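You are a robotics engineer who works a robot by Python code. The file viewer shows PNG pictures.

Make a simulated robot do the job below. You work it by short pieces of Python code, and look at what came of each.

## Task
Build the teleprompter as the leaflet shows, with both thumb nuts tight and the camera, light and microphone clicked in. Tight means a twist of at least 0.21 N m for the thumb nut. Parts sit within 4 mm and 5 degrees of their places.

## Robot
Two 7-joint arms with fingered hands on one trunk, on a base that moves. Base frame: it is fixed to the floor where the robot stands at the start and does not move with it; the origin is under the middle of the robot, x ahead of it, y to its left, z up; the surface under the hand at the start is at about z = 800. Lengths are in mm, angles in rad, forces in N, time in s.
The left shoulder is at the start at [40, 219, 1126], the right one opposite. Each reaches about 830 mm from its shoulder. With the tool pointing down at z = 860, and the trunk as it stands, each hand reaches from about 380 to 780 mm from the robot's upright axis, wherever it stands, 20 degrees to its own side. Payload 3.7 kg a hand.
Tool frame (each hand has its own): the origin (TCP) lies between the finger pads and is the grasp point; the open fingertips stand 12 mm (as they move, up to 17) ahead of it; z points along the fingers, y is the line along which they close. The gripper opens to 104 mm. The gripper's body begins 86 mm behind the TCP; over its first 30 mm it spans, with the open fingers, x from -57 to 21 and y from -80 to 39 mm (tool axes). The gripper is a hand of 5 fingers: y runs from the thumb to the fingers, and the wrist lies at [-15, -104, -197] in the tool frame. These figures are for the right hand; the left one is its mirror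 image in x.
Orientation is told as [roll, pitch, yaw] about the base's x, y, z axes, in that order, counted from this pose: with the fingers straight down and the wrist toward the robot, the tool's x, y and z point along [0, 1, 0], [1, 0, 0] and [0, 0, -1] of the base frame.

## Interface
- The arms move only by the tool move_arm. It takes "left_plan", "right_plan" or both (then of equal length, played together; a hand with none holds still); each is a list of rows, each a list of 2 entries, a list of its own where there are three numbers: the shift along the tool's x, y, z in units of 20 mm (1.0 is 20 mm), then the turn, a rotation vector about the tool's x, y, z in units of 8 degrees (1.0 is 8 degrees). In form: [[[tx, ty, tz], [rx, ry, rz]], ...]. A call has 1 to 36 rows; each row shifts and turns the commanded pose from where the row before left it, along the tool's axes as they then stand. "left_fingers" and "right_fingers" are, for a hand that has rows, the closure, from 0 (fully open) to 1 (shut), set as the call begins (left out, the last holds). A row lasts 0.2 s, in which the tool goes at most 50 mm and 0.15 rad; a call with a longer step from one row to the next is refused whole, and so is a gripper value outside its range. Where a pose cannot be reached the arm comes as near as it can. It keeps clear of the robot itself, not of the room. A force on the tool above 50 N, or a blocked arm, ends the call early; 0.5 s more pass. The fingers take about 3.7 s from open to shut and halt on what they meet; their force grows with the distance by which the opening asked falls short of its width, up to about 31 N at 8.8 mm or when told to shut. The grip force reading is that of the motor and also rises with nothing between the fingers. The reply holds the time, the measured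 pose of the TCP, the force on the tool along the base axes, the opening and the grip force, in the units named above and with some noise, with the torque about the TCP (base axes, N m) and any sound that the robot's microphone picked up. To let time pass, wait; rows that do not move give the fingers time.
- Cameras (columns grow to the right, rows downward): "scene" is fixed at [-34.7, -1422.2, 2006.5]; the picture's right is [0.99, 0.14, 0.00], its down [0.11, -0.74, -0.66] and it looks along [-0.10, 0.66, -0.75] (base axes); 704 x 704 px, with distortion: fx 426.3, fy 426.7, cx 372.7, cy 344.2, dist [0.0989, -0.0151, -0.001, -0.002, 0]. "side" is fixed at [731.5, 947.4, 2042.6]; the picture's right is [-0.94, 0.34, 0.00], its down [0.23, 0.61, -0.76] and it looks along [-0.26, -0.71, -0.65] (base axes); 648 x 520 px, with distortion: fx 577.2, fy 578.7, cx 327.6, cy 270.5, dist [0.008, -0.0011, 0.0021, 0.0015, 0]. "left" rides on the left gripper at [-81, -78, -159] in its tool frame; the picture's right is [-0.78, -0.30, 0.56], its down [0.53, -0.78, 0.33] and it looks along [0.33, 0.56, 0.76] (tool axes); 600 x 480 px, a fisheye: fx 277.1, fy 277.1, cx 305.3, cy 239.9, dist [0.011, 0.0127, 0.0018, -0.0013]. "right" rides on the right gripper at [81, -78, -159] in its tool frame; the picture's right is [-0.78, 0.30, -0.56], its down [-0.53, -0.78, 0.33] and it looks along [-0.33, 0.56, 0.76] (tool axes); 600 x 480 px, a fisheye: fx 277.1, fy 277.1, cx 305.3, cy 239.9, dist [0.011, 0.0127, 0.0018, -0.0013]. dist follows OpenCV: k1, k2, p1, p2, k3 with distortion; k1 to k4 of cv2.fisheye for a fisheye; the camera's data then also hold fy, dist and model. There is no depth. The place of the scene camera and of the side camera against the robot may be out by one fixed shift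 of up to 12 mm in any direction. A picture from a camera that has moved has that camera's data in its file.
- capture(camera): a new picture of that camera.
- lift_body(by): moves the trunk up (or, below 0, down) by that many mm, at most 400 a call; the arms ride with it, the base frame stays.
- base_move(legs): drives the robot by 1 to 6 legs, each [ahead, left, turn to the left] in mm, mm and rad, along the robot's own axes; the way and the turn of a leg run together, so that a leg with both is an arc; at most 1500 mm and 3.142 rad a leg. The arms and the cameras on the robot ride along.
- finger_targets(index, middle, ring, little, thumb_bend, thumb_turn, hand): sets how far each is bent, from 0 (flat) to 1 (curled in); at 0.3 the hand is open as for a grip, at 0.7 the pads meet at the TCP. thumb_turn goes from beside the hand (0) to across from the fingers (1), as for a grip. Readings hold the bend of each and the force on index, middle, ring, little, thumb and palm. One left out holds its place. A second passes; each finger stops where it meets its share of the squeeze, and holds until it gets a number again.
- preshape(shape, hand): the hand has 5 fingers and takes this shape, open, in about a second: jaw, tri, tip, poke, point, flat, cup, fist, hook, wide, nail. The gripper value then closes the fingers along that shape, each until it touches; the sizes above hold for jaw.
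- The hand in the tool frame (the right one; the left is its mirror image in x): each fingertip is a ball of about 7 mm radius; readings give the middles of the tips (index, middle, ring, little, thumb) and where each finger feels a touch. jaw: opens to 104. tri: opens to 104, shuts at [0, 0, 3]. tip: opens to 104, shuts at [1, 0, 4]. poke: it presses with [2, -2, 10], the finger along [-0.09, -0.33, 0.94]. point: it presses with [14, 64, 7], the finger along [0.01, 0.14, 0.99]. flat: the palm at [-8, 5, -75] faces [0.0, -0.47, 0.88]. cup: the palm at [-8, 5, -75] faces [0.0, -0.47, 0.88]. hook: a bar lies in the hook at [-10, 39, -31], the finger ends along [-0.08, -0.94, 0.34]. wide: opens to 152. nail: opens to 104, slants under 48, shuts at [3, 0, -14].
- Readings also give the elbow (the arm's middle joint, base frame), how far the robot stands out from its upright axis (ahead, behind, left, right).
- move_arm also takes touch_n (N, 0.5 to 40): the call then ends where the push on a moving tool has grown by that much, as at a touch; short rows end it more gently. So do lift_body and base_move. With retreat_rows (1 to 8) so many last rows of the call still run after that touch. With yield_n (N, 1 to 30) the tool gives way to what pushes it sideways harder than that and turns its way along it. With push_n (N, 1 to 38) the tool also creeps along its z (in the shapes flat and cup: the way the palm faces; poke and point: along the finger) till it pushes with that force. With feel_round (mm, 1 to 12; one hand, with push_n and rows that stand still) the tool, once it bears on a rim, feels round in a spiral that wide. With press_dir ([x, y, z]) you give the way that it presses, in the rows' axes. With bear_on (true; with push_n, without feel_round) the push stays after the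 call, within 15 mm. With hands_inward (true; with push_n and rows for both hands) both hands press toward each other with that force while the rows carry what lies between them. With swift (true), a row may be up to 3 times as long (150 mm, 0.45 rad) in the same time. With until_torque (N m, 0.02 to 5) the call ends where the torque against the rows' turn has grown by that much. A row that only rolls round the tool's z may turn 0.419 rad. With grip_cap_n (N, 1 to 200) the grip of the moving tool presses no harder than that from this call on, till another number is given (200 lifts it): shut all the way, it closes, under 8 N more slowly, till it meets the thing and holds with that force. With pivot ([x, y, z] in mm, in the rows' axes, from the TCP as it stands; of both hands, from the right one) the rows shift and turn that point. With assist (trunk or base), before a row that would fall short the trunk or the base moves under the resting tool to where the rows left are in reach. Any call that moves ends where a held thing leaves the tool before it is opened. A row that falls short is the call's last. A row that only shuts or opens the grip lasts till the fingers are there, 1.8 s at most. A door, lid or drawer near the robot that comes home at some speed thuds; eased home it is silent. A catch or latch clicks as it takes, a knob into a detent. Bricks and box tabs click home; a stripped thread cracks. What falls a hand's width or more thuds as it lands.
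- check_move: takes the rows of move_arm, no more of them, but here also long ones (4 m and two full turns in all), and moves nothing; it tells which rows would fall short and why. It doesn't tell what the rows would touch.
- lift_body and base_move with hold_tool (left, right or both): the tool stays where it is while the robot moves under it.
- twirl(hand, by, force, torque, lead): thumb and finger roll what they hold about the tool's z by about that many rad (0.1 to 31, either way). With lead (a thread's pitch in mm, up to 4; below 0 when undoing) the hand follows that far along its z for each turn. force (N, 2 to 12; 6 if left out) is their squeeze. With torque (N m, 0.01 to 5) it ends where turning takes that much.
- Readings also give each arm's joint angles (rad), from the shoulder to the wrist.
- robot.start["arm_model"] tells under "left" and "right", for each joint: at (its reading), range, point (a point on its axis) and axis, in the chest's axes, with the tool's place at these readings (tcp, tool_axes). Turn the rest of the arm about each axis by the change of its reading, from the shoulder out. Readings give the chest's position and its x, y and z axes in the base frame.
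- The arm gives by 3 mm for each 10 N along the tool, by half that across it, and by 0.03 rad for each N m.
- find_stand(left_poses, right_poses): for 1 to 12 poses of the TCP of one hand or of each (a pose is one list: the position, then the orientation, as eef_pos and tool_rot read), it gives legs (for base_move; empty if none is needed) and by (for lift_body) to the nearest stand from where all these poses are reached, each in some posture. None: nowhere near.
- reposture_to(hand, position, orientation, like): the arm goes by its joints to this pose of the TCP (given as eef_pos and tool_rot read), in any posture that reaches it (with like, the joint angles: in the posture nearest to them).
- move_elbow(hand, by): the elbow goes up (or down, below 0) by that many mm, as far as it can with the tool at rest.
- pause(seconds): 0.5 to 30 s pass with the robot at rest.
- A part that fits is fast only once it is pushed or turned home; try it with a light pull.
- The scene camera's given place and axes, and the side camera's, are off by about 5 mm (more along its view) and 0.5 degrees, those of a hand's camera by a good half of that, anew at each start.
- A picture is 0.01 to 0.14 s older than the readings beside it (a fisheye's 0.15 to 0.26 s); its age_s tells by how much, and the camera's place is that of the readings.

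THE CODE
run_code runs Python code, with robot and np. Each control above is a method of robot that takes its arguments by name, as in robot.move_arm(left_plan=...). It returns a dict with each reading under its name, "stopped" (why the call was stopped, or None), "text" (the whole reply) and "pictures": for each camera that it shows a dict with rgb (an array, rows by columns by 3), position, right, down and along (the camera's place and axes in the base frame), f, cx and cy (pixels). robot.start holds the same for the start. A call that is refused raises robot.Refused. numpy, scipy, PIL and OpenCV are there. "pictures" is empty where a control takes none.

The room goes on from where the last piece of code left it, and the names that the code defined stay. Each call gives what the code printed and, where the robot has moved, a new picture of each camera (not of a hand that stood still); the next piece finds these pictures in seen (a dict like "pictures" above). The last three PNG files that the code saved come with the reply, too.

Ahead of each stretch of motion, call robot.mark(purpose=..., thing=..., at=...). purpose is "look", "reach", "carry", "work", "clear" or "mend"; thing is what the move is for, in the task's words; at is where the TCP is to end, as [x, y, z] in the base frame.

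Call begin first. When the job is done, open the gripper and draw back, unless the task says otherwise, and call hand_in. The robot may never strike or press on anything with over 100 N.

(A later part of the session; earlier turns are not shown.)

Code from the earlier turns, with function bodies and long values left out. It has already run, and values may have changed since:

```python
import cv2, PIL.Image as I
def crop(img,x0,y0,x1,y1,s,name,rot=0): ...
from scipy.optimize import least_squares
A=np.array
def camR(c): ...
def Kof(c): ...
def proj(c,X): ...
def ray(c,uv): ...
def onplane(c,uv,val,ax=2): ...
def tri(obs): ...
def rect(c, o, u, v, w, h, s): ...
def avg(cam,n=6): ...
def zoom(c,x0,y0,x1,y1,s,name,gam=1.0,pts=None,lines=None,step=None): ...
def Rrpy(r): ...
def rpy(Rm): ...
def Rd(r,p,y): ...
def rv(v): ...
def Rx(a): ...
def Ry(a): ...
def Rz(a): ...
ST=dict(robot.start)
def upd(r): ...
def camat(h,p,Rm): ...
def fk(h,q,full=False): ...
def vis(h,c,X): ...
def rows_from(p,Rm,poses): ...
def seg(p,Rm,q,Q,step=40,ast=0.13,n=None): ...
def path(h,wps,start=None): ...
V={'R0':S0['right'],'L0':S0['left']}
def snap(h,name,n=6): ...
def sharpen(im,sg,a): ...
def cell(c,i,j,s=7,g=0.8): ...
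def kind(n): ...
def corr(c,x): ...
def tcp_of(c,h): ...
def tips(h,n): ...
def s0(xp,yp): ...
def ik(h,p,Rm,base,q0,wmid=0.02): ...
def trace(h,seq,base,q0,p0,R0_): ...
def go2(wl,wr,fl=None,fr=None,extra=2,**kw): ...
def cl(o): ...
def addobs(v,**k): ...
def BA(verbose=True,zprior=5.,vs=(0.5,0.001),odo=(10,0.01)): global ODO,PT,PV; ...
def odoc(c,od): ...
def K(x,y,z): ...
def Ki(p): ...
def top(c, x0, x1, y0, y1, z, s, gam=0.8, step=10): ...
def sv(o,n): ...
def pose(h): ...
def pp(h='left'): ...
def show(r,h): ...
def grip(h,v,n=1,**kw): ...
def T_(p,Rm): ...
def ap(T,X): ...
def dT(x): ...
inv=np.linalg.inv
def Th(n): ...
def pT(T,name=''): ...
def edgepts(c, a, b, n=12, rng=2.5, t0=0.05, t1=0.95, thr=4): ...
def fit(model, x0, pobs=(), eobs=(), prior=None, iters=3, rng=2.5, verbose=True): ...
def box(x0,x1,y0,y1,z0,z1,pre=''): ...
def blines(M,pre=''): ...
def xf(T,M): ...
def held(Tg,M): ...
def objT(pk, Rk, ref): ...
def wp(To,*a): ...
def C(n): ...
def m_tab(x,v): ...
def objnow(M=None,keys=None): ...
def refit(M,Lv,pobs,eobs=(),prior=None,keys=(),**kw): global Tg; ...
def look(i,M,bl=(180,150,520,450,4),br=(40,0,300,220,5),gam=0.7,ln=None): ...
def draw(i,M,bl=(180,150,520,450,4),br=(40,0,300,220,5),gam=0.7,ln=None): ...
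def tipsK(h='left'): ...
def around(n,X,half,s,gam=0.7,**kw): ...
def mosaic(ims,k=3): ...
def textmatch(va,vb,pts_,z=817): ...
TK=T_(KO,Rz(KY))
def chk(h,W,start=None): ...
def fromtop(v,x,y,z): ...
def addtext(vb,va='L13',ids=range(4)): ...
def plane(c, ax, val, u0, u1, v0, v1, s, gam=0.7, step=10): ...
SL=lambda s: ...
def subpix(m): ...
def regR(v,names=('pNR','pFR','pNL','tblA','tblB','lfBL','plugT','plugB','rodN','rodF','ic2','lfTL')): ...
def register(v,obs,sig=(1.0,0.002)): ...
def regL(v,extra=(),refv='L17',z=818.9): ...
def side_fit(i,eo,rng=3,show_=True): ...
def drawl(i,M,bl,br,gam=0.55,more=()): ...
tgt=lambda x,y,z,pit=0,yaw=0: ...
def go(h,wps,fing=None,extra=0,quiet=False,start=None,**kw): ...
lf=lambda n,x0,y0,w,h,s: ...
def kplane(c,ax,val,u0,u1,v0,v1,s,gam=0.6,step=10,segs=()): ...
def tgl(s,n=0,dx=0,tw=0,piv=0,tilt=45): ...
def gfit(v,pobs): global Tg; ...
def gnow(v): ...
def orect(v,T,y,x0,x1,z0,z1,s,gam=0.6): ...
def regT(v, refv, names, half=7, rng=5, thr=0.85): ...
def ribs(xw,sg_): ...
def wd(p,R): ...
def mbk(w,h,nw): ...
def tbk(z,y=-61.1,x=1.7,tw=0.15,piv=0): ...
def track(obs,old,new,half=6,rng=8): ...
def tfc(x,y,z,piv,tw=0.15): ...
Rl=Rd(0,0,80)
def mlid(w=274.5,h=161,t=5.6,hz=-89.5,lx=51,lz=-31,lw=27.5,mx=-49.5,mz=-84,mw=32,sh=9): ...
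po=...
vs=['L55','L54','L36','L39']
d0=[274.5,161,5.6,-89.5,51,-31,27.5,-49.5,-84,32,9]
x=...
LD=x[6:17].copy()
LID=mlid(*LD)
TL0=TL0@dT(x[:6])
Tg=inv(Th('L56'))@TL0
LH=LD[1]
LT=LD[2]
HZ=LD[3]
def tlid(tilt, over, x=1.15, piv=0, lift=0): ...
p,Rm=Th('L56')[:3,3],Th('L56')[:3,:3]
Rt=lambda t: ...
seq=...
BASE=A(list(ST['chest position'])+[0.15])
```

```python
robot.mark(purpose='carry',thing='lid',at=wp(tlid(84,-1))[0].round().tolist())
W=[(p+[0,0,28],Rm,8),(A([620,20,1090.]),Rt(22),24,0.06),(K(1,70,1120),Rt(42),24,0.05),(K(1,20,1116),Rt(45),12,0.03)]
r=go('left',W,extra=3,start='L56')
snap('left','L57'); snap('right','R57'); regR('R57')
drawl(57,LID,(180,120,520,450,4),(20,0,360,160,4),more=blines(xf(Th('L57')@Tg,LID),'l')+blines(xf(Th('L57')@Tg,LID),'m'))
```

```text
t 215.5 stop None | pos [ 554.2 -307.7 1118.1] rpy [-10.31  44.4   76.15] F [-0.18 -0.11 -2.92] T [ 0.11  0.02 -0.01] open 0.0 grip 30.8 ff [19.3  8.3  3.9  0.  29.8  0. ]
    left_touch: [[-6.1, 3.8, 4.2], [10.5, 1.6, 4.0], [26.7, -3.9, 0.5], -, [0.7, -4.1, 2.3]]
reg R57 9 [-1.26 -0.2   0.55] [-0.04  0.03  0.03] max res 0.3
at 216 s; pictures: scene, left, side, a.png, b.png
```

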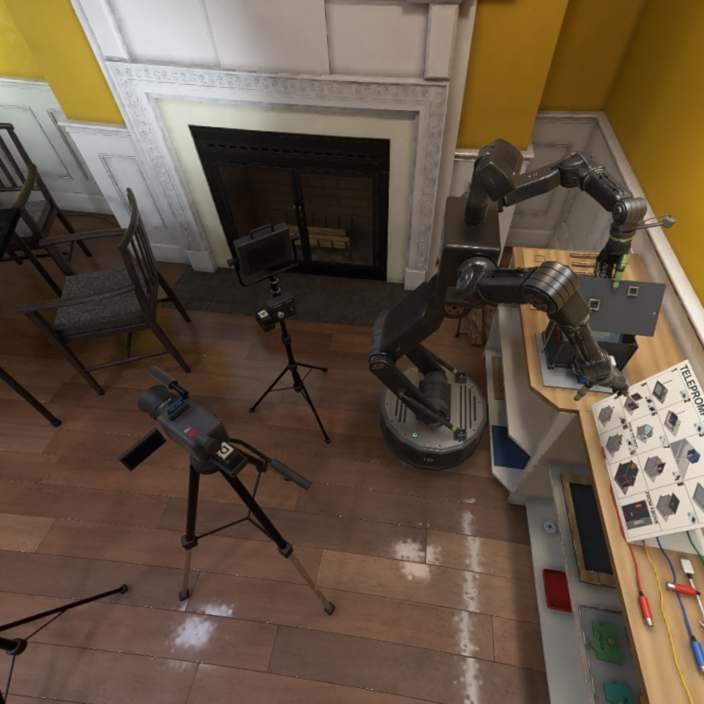

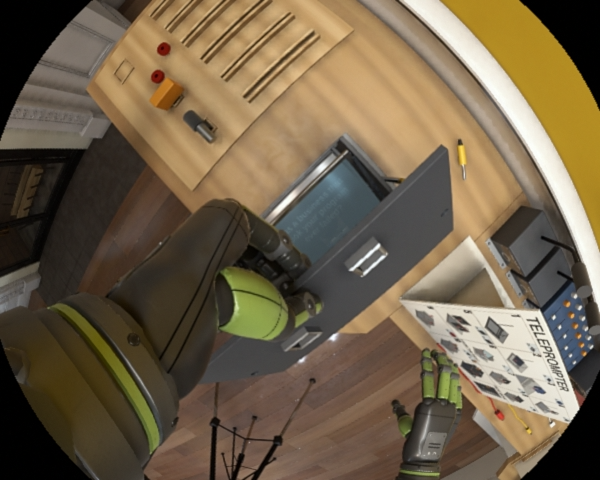

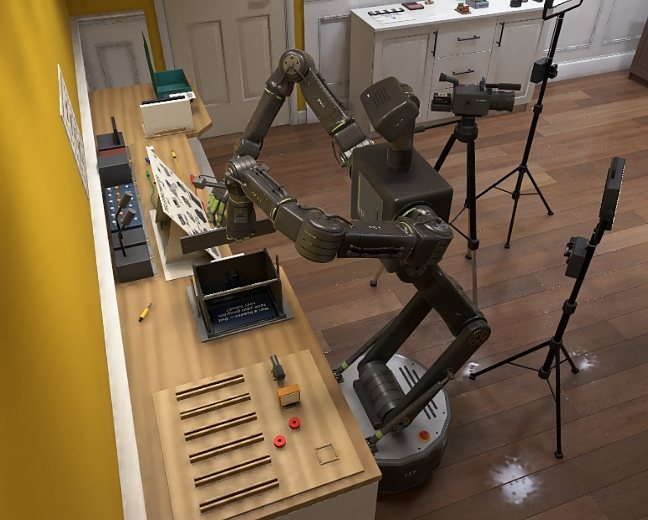

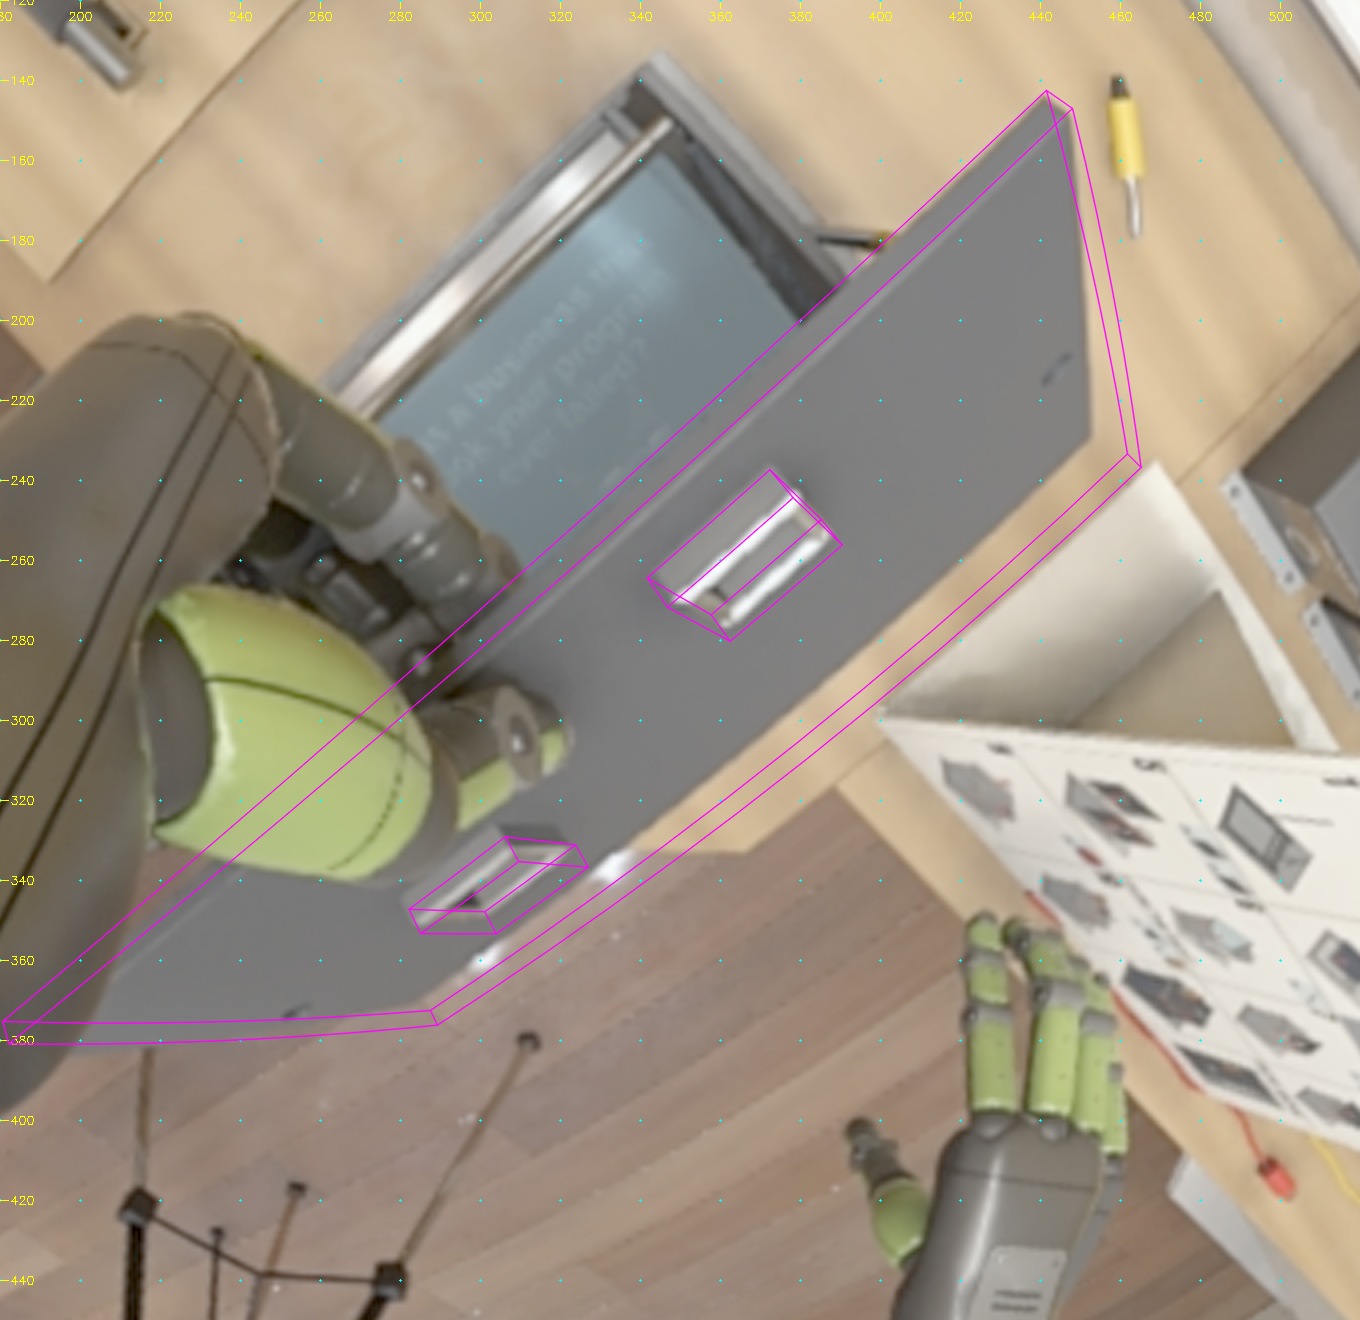

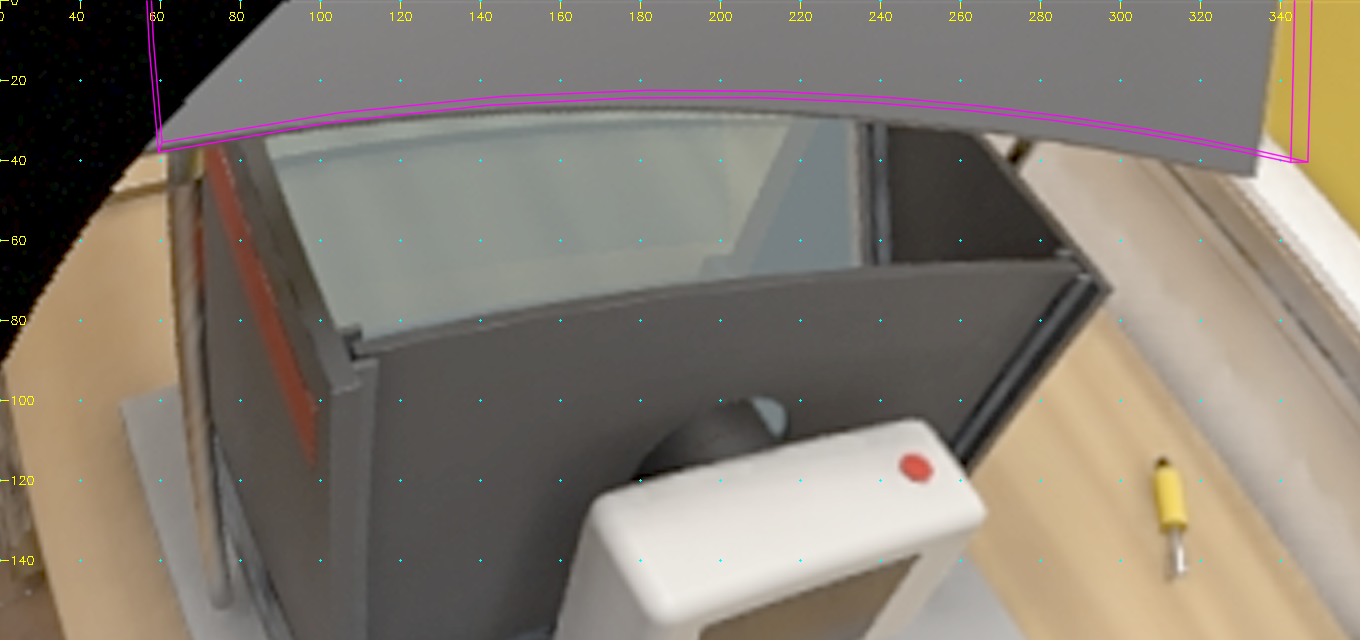

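```python
TgL0=Tg.copy()
register('L57',[('plugT',(463.8,178.7)),('plugB',(459.2,139)),('trayNR',(192,190))],sig=(1.5,0.002))
po=[('L57',k,u) for k,u in {'+++':(441.5,144.5),'+-+':(447.3,149.5),'+--':(453,229),'---':(281.5,372.7),'hF':(444.2,212.5),'hN':(254,372.8),'l+--':(388.3,254.3),'l---':(361,278.5),'m+++':(305.3,326.3),'m+--':(322.5,333.3)}.items()]+[('R57','+--',(334,44))]
refit(LID,'L57',po,eobs=[('R57','-+-','++-',0.15,0.8)],prior=[5,5,5,.2,.2,.2],keys=['-+-','++-','uN','uF'])
pT(inv(TgL0)@Tg,'change')
```

```text
reg L57 3 [ 0.51 -0.97  1.74] [-0.07 -0.05  0.03] max res 0.3
pt res [1.4, 0.8, 0.9, 3.2, 0.7, 1.0, 0.5, 1.0, 0.5, 1.9, 0.6]
edges ['R57:11 0.03/0.34']
sd [0.362, 0.575, 0.156, 0.006, 0.002, 0.004]
in hand [ -1.05  -5.34 -20.03] xyz deg [-174.07   -1.34  168.27]
kit [  -2.6    28.4  1135.18] xyz deg [-39.36   1.98   0.14]
{'-+-': [-144.2, -72.0, 1013.5], '++-': [130.7, -71.4, 1004.0], 'uN': [-131.9, -26.7, 1068.3], 'uF': [122.0, -26.1, 1059.6]}
change [ 1.32 -3.51 -2.61] xyz deg [5.46 1.26 1.67]
at 216 s; pictures: none, as the robot has not moved
```

```python
W=[wp(tlid(55,2,lift=28)[:],10,0.05),wp(tlid(68,1.5,lift=12),8,0.045),wp(tlid(69,1,lift=0),3,0.03)]
r=go('left',W,extra=3,start='L57')
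snap('left','L58'); snap('right','R58'); regR('R58'); V['SD5']=avg('side')
def dl(i):
    M=xf(Th('L%d'%i)@Tg,LID); pts=A([M[k] for k in ('hN','hF')])
    zoom(C('L%d'%i),180,100,520,430,4,'a.png',0.55,pts=A([M[k] for k in ('+++','+--','---')])); zoom(C('R%d'%i),20,0,360,160,4,'b.png',0.55,pts=A([M[k] for k in ('+--','---','-+-')]))
dl(58)
```

```text
t 219.8 stop None | pos [ 555.7 -267.1 1003.8] rpy [-37.7   70.99  52.71] F [-0.06 -0.35 -1.83] T [ 0.02  0.06 -0.03] open 0.0 grip 30.9 ff [19.6  7.9  3.9  0.1 29.9  0.1]
    left_touch: [[-6.1, 4.0, 4.3], [8.6, 1.3, 4.2], [26.8, -2.8, 1.4], -, [1.4, -4.4, 1.8]]
reg R58 9 [-1.16 -0.27  0.56] [-0.04  0.03  0.03] max res 0.2
at 220 s; pictures: scene, left, side, a.png, b.png
```

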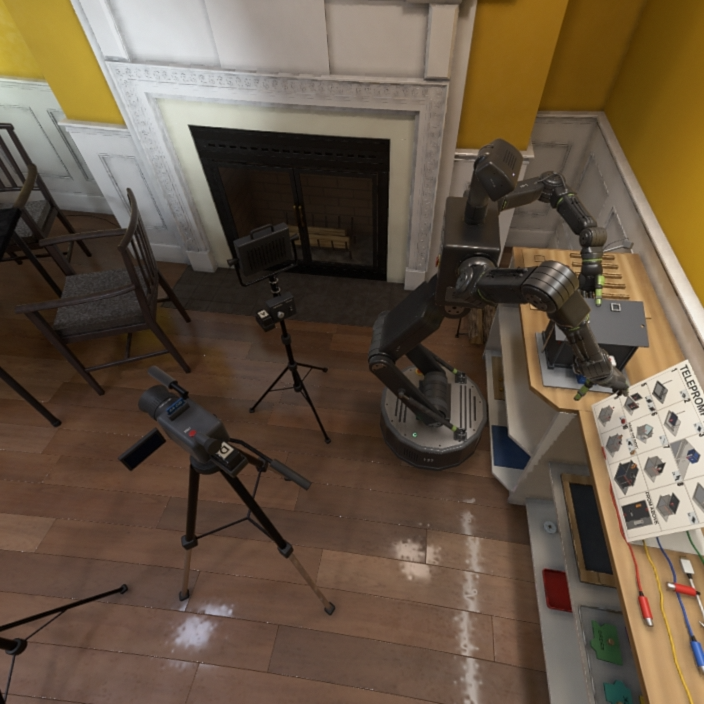

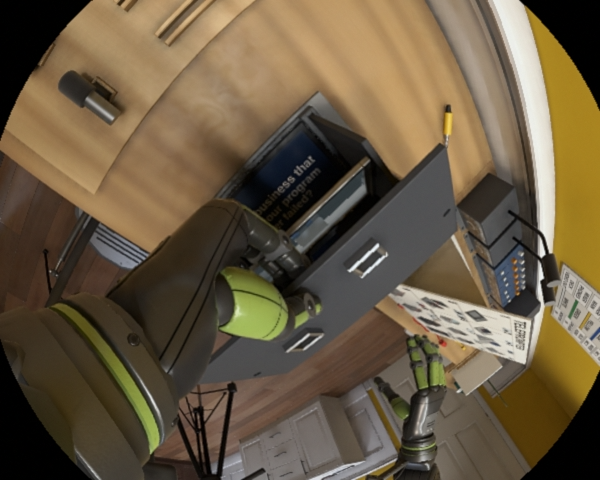

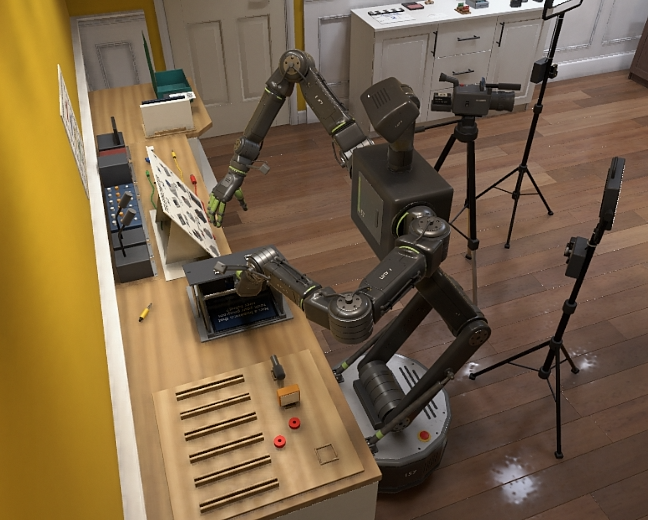

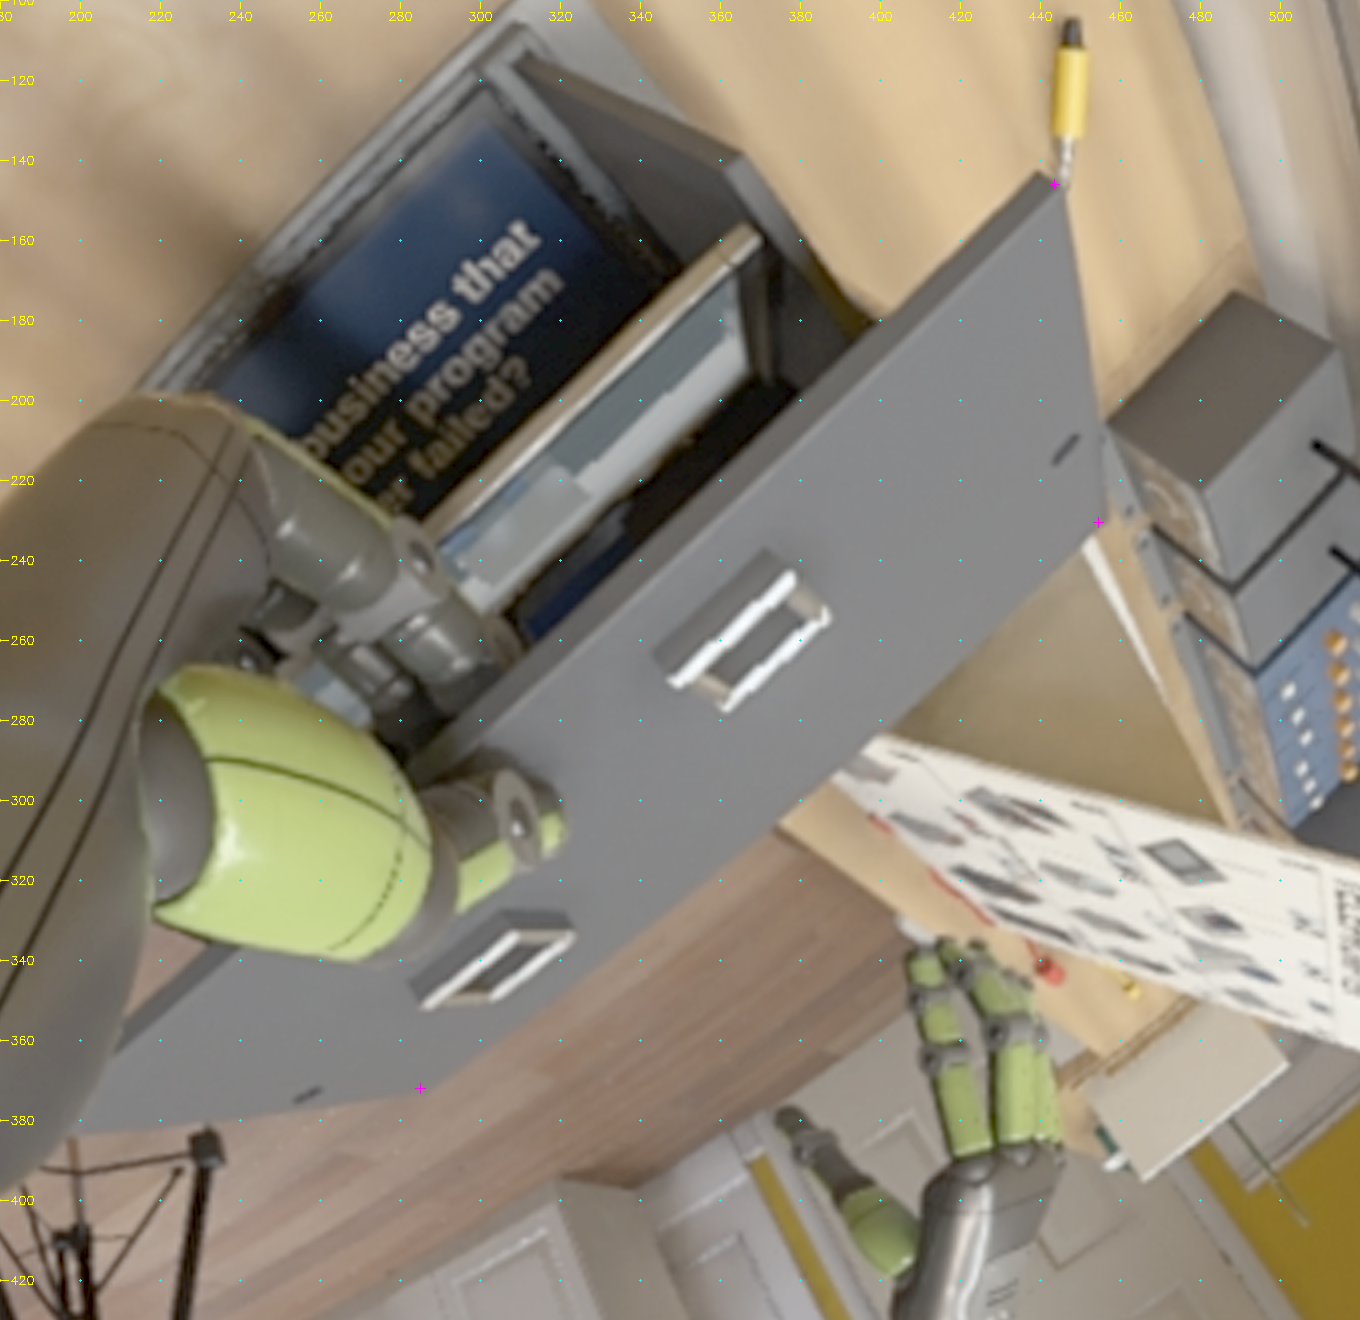

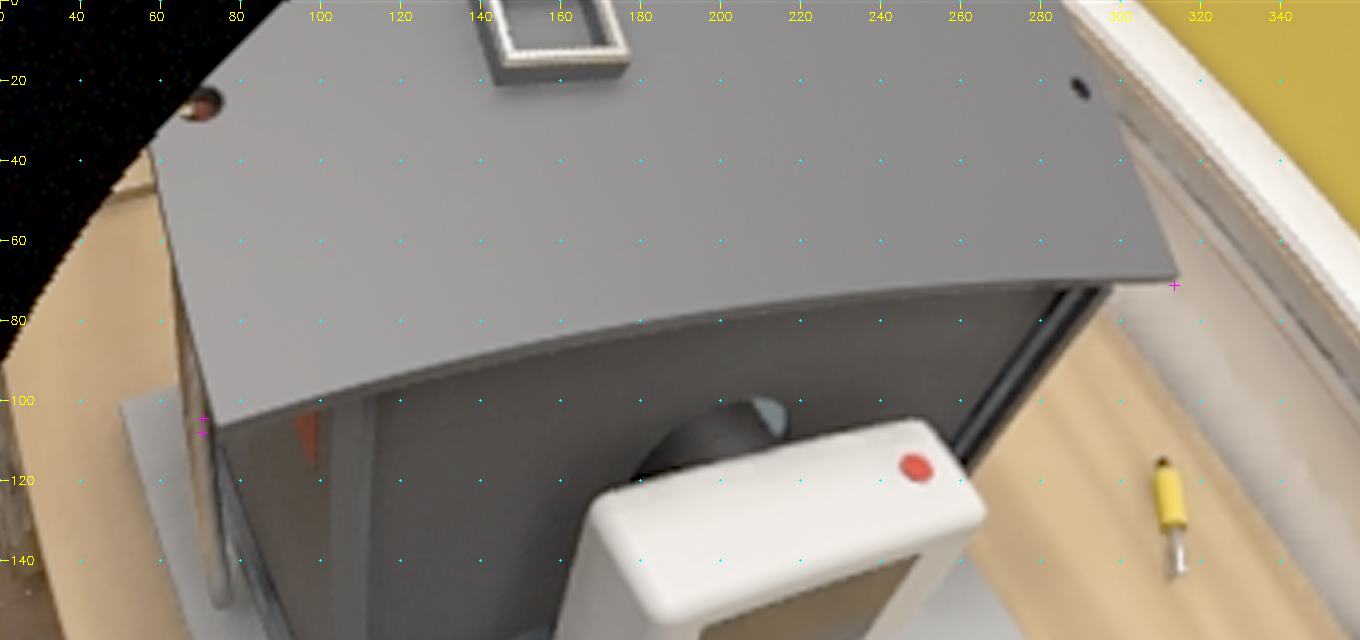

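```python
def zz(v,u,h=12,s=14,gam=0.6,**kw):
    o=zoom(C(v),int(u[0]-h),int(u[1]-h),int(u[0]-h)+2*h,int(u[1]-h)+2*h,s,None,gam,step=5,**kw); cv2.putText(o,v,(o.shape[1]-60,o.shape[0]-10),0,0.7,(255,0,0),2); return o
sv(mosaic([zz('R58',(70,26)),zz('R58',(290,22)),zz('R58',(75,108)),zz('R58',(312,69)),zz('R53',(67,35),pts=A([PT['rodN']])),zz('R53',(281,28),pts=A([PT['rodF']])),zz('R58',(146,18)),zz('R58',(176,16)),zz('L58',(446,212)),zz('L58',(257,373)),zz('L58',(453,230)),zz('L58',(287,372))],4),'a.png')
print([(k,proj(C('L58'),PT[k])[0].round(1)) for k in ['plugB','pFL','trayNR','sFf']])
```

```text
[('plugB', array([448.4, 104.2])), ('pFL', array([318.7,  89.9])), ('trayNR', array([ 94. , 192.1])), ('sFf', array([309.7, 112.8]))]
at 220 s; pictures: a.png
```

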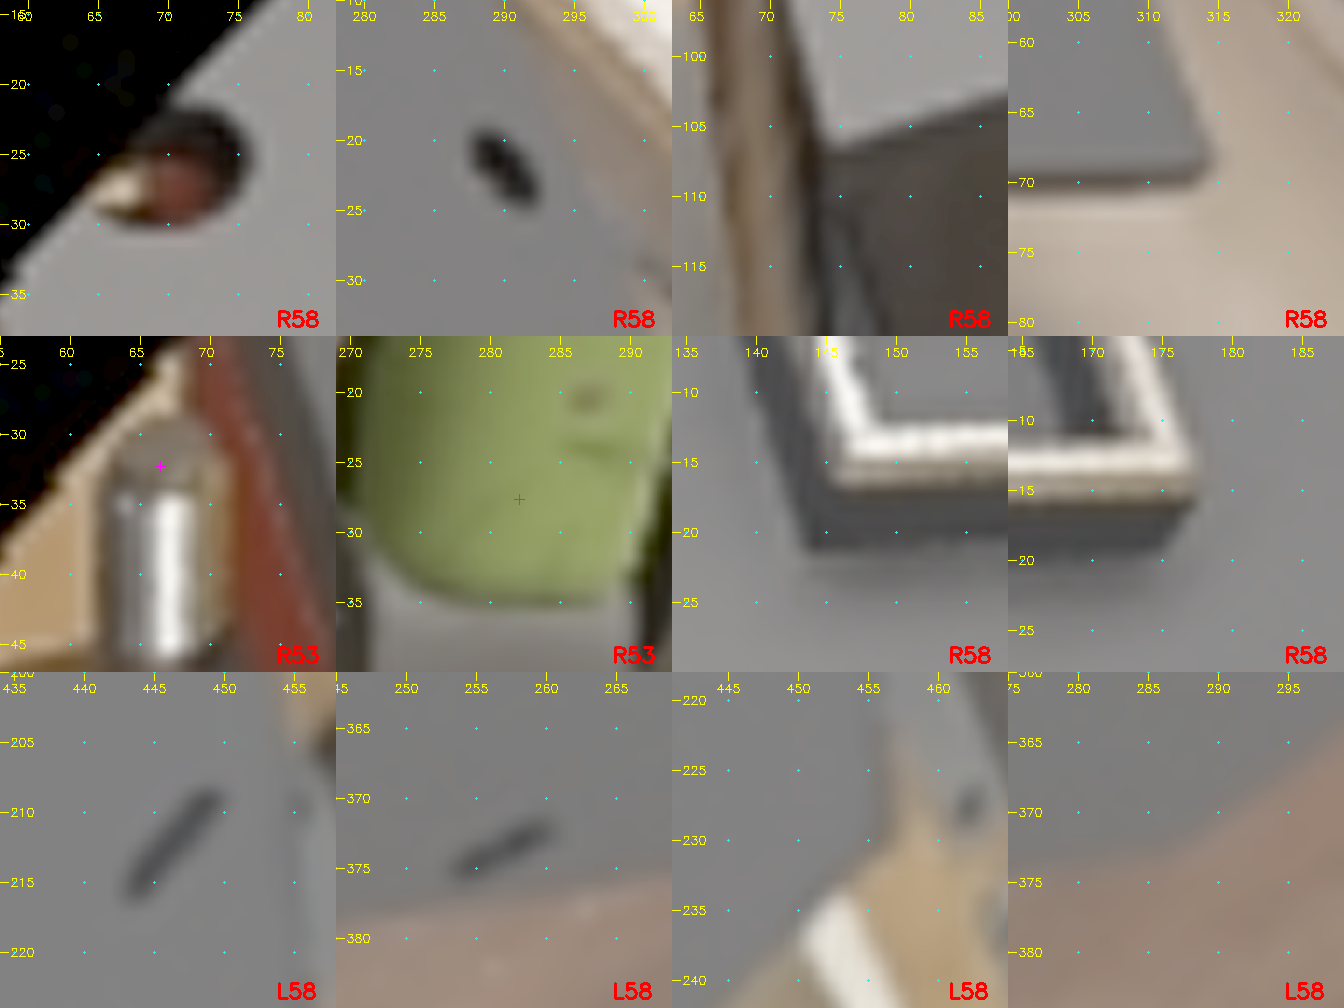

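```python
register('L58',[('plugB',(448,104.5)),('pFL',(318.7,90.5)),('trayNR',(94.3,193))],sig=(1.5,0.002))
poL=[('L58',k,u) for k,u in {'hF':(446.3,212.4),'hN':(257,373.5),'+--':(457,230),'---':(286.5,373.5),'+++':(439.5,142.7),'+-+':(446,148),'l+--':(388,254.3),'l---':(361.3,278.3)}.items()]
poR=[('R58',k,u) for k,u in {'hN':(70.3,26),'hF':(290.1,22.1),'---':(74.3,107),'+--':(314.9,68.3),'++-':(313.5,70.6),'m-+-':(143.4,21.4),'m++-':(174.8,19.3)}.items()]
def land(T):
    # T: lid in kit frame; fold about the back edge until the underside is at rod-top height
    a,b=ap(T,LID['-+-']),ap(T,LID['++-']); ax=(b-a)/np.linalg.norm(b-a); out=[]
    for k,rd in (('uN','rodN'),('uF','rodF')):
        u=ap(T,LID[k]); R_=Ki(PT[rd]); th=least_squares(lambda t:(a+rv(ax*t[0])@(u-a))[2]-R_[2],[0.]).x[0]; out.append((a+rv(ax*th)@(u-a)-R_)[:2].round(2).tolist())
    print('back edge',a.round(1),b.round(1),'hole-rod',out); return A(out)
To=Th('L58')@Tg
for nm,ob in (('R',poR),('L',poL),('both',poL+poR)):
    x=fit(lambda x,v: xf(To@dT(x),LID),np.zeros(6),pobs=ob,prior=[5,5,5,.2,.2,.2]); T=inv(TK)@To@dT(x); pT(T,nm); land(T)
for k,uL,uR in (('hN',(257,373.5),(70.3,26)),('hF',(446.3,212.4),(290.1,22.1)),('---',(286.5,373.5),(74.3,107)),('+--',(457,230),(314.9,68.3))):
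    X,e=tri([(C('L58'),uL),(C('R58'),uR)]); print(k,Ki(X).round(1),e)
sv(mosaic([zz('R43',(67,35),pts=A([PT['rodN']])),zz('R43',(281,28),pts=A([PT['rodF']])),zz('R43',(296,72),pts=A([K(113.7,-72.4,954.2)])),zz('R43',(105,98),pts=A([K(-110.8,-72.8,954.2)]))],4),'a.png')
```

```text
reg L58 3 [0.3  0.73 0.1 ] [-0.01 -0.06 -0.06] max res 0.1
pt res [1.5, 1.2, 0.8, 0.6, 1.4, 1.5, 1.9]
sd [0.647, 0.862, 0.518, 0.008, 0.003, 0.005]
R [   0.03   77.26 1013.89] xyz deg [-70.21  -0.55   1.03]
back edge [-134.2  -76.   955.3] [140.8 -71.  958. ] hole-rod [[0.74, -5.78], [0.75, -0.75]]
pt res [0.4, 0.9, 0.3, 1.1, 0.3, 0.4, 0.4, 0.1]
sd [0.241, 0.314, 0.376, 0.003, 0.002, 0.002]
L [   0.12   79.5  1013.2 ] xyz deg [-70.59  -0.41   0.89]
back edge [-134.7  -73.8  956. ] [140.4 -69.5 957.9] hole-rod [[0.51, -3.44], [0.53, 0.79]]
pt res [0.6, 0.4, 0.3, 1.9, 0.7, 0.2, 0.8, 0.4, 1.5, 0.8, 1.6, 0.3, 1.7, 1.6, 1.7]
sd [0.155, 0.231, 0.169, 0.002, 0.001, 0.001]
both [   0.29   78.57 1012.23] xyz deg [-70.77  -0.53   0.96]
back edge [-134.2  -75.   955.2] [140.8 -70.4 957.7] hole-rod [[0.87, -4.89], [0.89, -0.21]]
hN [-124.6   -9.2  983.7] [0.7, 0.9]
hF [129.3  -5.4 985.5] [0.0, 0.0]
--- [-135.7  -77.7  960.8] [1.1, 2.0]
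+-- [140.9 -72.2 962.7] [0.1, 0.0]
at 220 s; pictures: a.png
```

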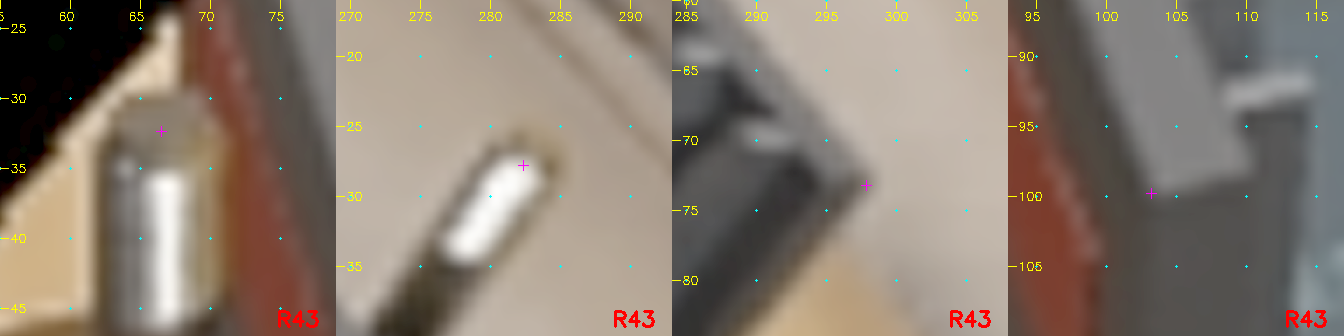

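```python
refit(LID,'L58',poL+poR,prior=[5,5,5,.2,.2,.2])
HC=A([0,LT/2,HZ])
def thole(x,y,z,tilt,yaw=0.07,roll=0): return objT([x,y,z],Rz(yaw)@Ry(roll)@Rx(-tilt),HC)
print(ap(inv(TK)@Th('L58')@Tg,HC))
r=go('left',[wp(thole(0.8,-1.2,975.8,74,-0.1,0.6),2,0.012)],extra=3,start='L58')
snap('left','L59'); snap('right','R59'); regR('R59'); regT('L59','L58',['plugB','pFL','trayNR','sFf','tx1'])
def trk(obs,T0,T1,new,half=5,rng=7):
    # follow model points from the old views to the new ones by patch matching about the predicted shift
    out=[]
    for v,k,u in obs:
        w=new[v[0]]; g=lambda n: cv2.cvtColor(V[n]['rgb'],cv2.COLOR_RGB2GRAY).astype(np.float32)
        u1=A(u)+(proj(C(w),ap(T1,LID[k]))[0]-proj(C(v),ap(T0,LID[k]))[0] if v[0]=='R' else 0)
        a=cv2.resize(cv2.getRectSubPix(g(v),(2*half+1,)*2,tuple(map(float,u))),None,fx=3,fy=3,interpolation=cv2.INTER_CUBIC); b=cv2.resize(cv2.getRectSubPix(g(w),(2*(half+rng)+1,)*2,tuple(map(float,u1))),None,fx=3,fy=3,interpolation=cv2.INTER_CUBIC)
        try: mx,dx,dy=subpix(cv2.matchTemplate(b,a,cv2.TM_CCOEFF_NORMED))
        except Exception: mx=0
        if mx>0.85: out.append((w,k,tuple((u1+[dx/3-rng,dy/3-rng]).round(1))))
        else: print('lost',w,k,u1.round(1))
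    return out
p59=trk(poL+poR,Th('L58')@Tg,Th('L59')@Tg,{'L':'L59','R':'R59'}); print([(v,k,tuple(map(float,u))) for v,k,u in p59])
zoom(C('R59'),20,0,360,160,4,'b.png',0.55,pts=None)
```

```text
pt res [0.6, 0.4, 0.3, 1.9, 0.7, 0.2, 0.8, 0.4, 1.5, 0.8, 1.6, 0.3, 1.7, 1.6, 1.7]
sd [0.155, 0.231, 0.169, 0.002, 0.001, 0.001]
in hand [  0.55  -2.67 -20.99] xyz deg [-175.81   -0.26  168.69]
kit [   0.29   78.57 1012.23] xyz deg [-70.77  -0.53   0.96]
{}
[  1.99  -5.34 979.97]
t 221.7 stop None | pos [ 556.4 -262.5  994.9] rpy [-42.    73.91  47.78] F [ 0.04 -0.54 -1.68] T [0.03 0.06 0.02] open 0.0 grip 30.7 ff [19.   7.5  4.5  0.1 30.1  0. ]
    left_touch: [[-6.3, 4.4, 4.1], [9.4, 1.1, 4.3], [25.5, -3.1, 1.3], -, [1.4, -3.7, 2.6]]
reg R59 9 [-1.22 -0.18  0.56] [-0.04  0.03  0.04] max res 0.2
reg L59 5 [ 0.23 -0.41 -0.3 ] [-0.02 -0.04 -0.14] max res 0.2
[('L59', 'hF', (449.0, 212.5)), ('L59', 'hN', (258.2, 372.4)), ('L59', '+--', (459.4, 231.4)), ('L59', '---', (279.5, 374.0)), ('L59', '+++', (440.7, 142.4)), ('L59', '+-+', (447.3, 147.9)), ('L59', 'l+--', (388.9, 254.6)), ('L59', 'l---', (362.5, 278.2)), ('R59', 'hN', (69.5, 26.9)), ('R59', 'hF', (287.0, 23.0)), ('R59', '---', (73.4, 102.8)), ('R59', '+--', (314.0, 67.2)), ('R59', '++-', (312.6, 69.5)), ('R59', 'm-+-', (141.2, 21.9)), ('R59', 'm++-', (172.4, 19.9))]
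at 222 s; pictures: scene, left, side, b.png
```

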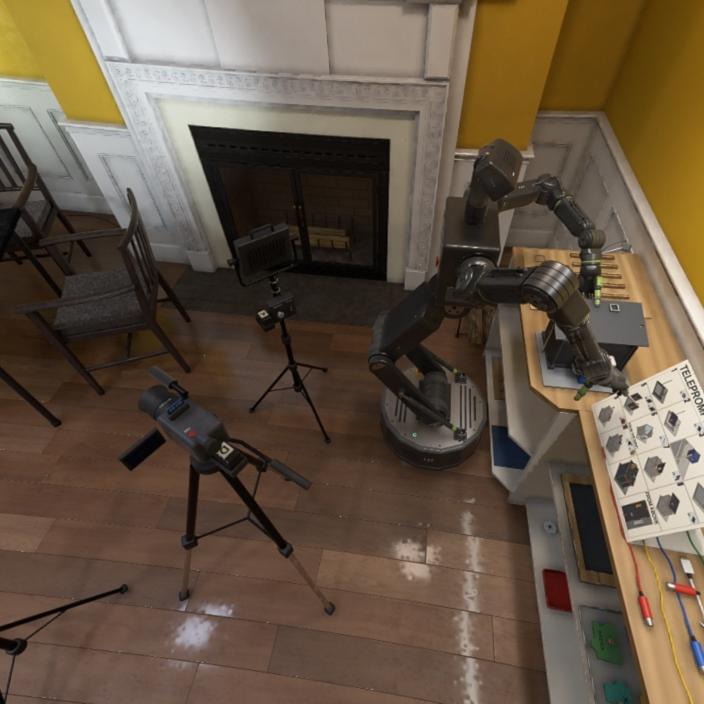

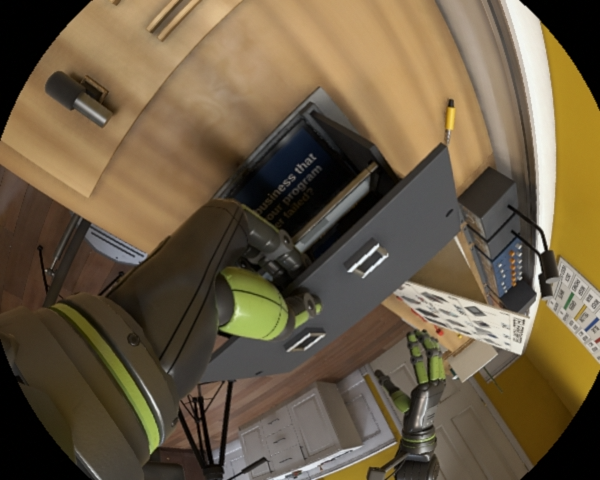

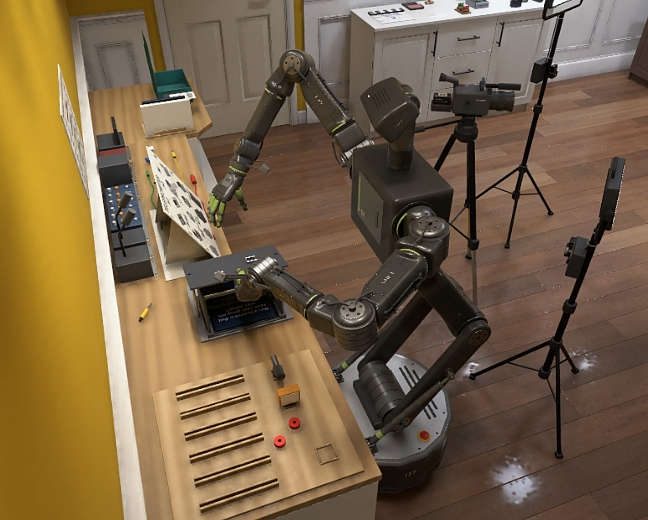

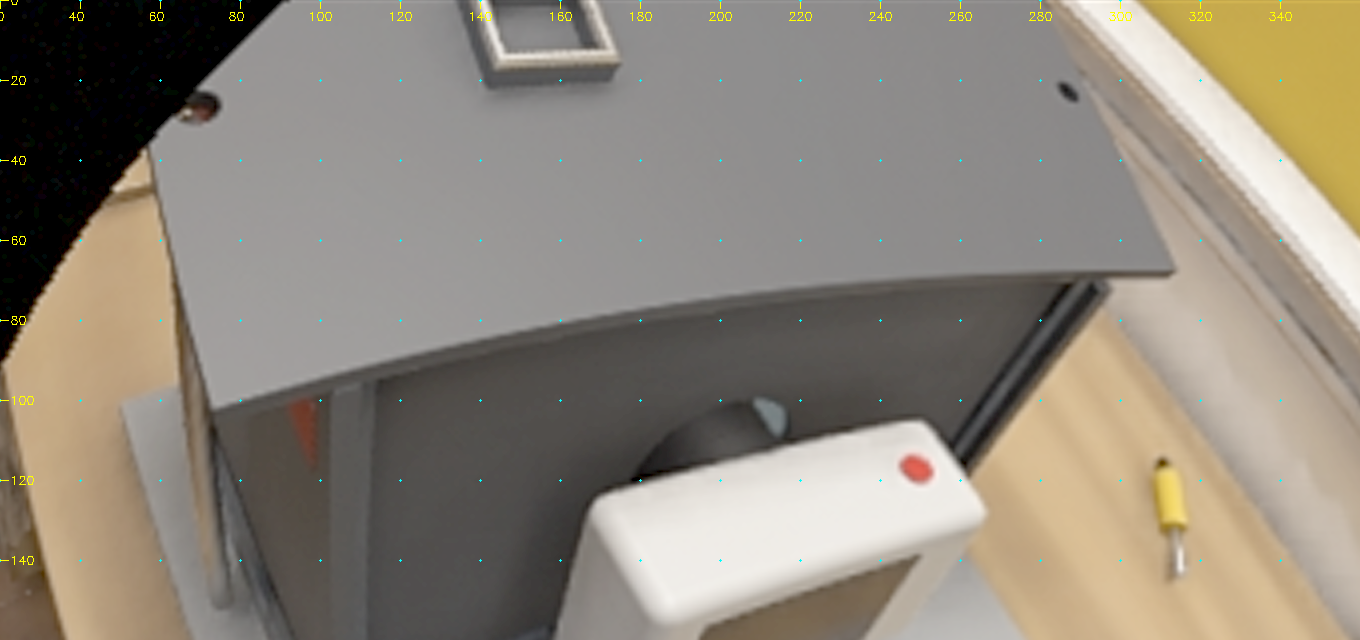

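```python
p59=[o for o in p59 if not (o[0]=='L59' and o[1]=='---')]
To=Th('L59')@Tg
for nm,ob in (('R',[o for o in p59 if o[0][0]=='R']),('L',[o for o in p59 if o[0][0]=='L']),('both',p59)):
    x=fit(lambda x,v: xf(To@dT(x),LID),np.zeros(6),pobs=ob,prior=[5,5,5,.2,.2,.2],verbose=nm=='both'); T=inv(TK)@To@dT(x); pT(T,nm); land(T)
D={(v[0],k):u for v,k,u in p59}
for k in ('hN','hF','+--'):
    X,e=tri([(C('L59'),D['L',k]),(C('R59'),D['R',k])]); print(k,Ki(X).round(1),e)
sv(mosaic([zz('R59',(69,28),10,22,pts=A([PT['rodN']])),zz('R59',(287,23),10,22,pts=A([PT['rodF']])),zz('R59',(295,71),10,22,0.45),zz('R59',(105,97),10,22,0.45),zz('R43',(295,71),10,22,0.45),zz('R53',(105,97),10,22,0.45)],3),'a.png')
```

```text
R [   0.71   83.27 1004.56] xyz deg [-73.9   -0.41   0.8 ]
back edge [-134.3  -72.8  956.2] [140.7 -68.9 958.1] hole-rod [[0.96, -2.43], [0.98, 1.4]]
L [   1.24   84.66 1002.75] xyz deg [-74.41  -0.29   0.47]
back edge [-134.8  -71.   956. ] [140.3 -68.8 957.4] hole-rod [[0.92, -0.77], [0.96, 1.49]]
pt res [0.7, 0.4, 1.2, 0.5, 0.3, 0.8, 0.2, 1.1, 0.7, 1.4, 0.3, 1.6, 1.8, 1.9]
sd [0.156, 0.233, 0.185, 0.002, 0.001, 0.001]
both [   1.11   84.4  1002.7 ] xyz deg [-74.49  -0.42   0.68]
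back edge [-134.2  -71.8  955.8] [140.8 -68.6 957.9] hole-rod [[1.17, -1.58], [1.21, 1.72]]
hN [-124.4   -4.3  980.1] [0.5, 0.7]
hF [129.6  -1.7 981.4] [0.1, 0.1]
+-- [139.6 -70.6 963.2] [0.2, 0.2]
at 222 s; pictures: a.png
```

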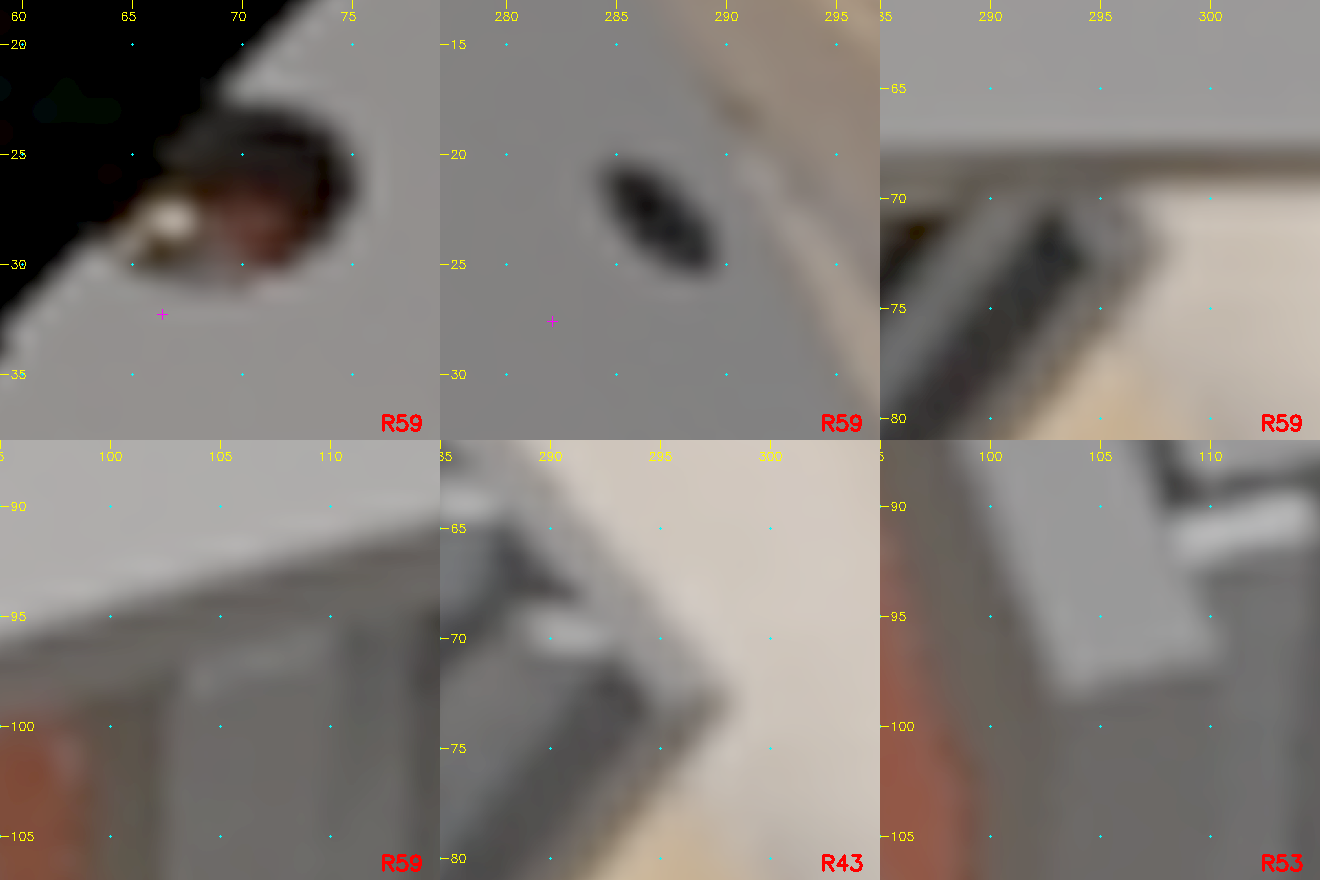

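```python
refit(LID,'L59',p59,prior=[5,5,5,.2,.2,.2],verbose=False); print(ap(inv(TK)@Th('L59')@Tg,HC))
r=go('left',[wp(thole(1.6,-1.8,974.5,75,0.5,0.2),1.5,0.012),wp(thole(1.6,-0.8,969,79,0.5,0.2),2,0.012)],extra=3,start='L59')
def lidlook(i,prev,pv):
    L,R_='L%d'%i,'R%d'%i; snap('left',L); snap('right',R_); regR(R_); regT(L,'L58',['plugB','pFL','trayNR','sFf','tx1'])
    o=trk(prev,Th(pv)@Tg,Th(L)@Tg,{'L':L,'R':R_}); To=Th(L)@Tg
    x=fit(lambda x,v: xf(To@dT(x),LID),np.zeros(6),pobs=o,prior=[5,5,5,.2,.2,.2]); T=inv(TK)@To@dT(x); pT(T,'lid')
    print('hole-rod',(ap(T,LID['uN'])-Ki(PT['rodN'])).round(1),(ap(T,LID['uF'])-Ki(PT['rodF'])).round(1),'back',ap(T,LID['-+-']).round(1),ap(T,LID['++-']).round(1))
    sv(mosaic([zz(R_,(68,31),12,14),zz(R_,(284,26),12,14),zz(R_,(295,69),12,14,0.45),zz(R_,(105,95),12,14,0.45),zz(L,(449,213),12,14),zz(L,(258,372),12,14)],4),'a.png'); return o
p60=lidlook(60,p59,'L59')
```

```text
in hand [  0.98  -2.48 -20.06] xyz deg [-176.45    0.33  169.47]
kit [   1.11   84.4  1002.7 ] xyz deg [-74.49  -0.42   0.68]
{}
[  2.32  -1.44 975.94]
t 224.0 stop None | pos [ 557.2 -260.1  983.5] rpy [-54.72  77.35  34.89] F [-0.83  0.59 -1.26] T [ 0.04 -0.02  0.03] open 0.0 grip 31.0 ff [19.8  5.7  5.4  0.1 29.6  0. ]
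    left_touch: [[-5.3, 3.8, 3.7], [10.2, 0.6, 3.7], [26.5, -2.3, 1.1], -, [1.0, -4.4, 1.2]]
reg R60 9 [-1.02 -0.11  0.49] [-0.03  0.04  0.03] max res 0.2
reg L60 5 [0.45 0.67 0.74] [ 0.05  0.   -0.13] max res 0.2
lost L60 hF [449.  212.5]
lost L60 hN [258.2 372.4]
lost R60 hN [68.1 31.7]
lost R60 hF [284.   27.6]
lost R60 --- [ 71.  102.6]
pt res [1.0, 4.6, 2.9, 1.2, 1.6, 0.7, 1.4, 0.7, 0.9]
sd [0.191, 0.287, 0.243, 0.003, 0.002, 0.002]
lid [  0.42  86.03 989.67] xyz deg [-79.99   0.54  -0.31]
hole-rod [-1.4 -0.5 -0.5] [-1.4 -2.1 -2.1] back [-138.3  -71.5  960.2] [136.8 -73.  957.6]
at 224 s; pictures: scene, left, side, a.png
```

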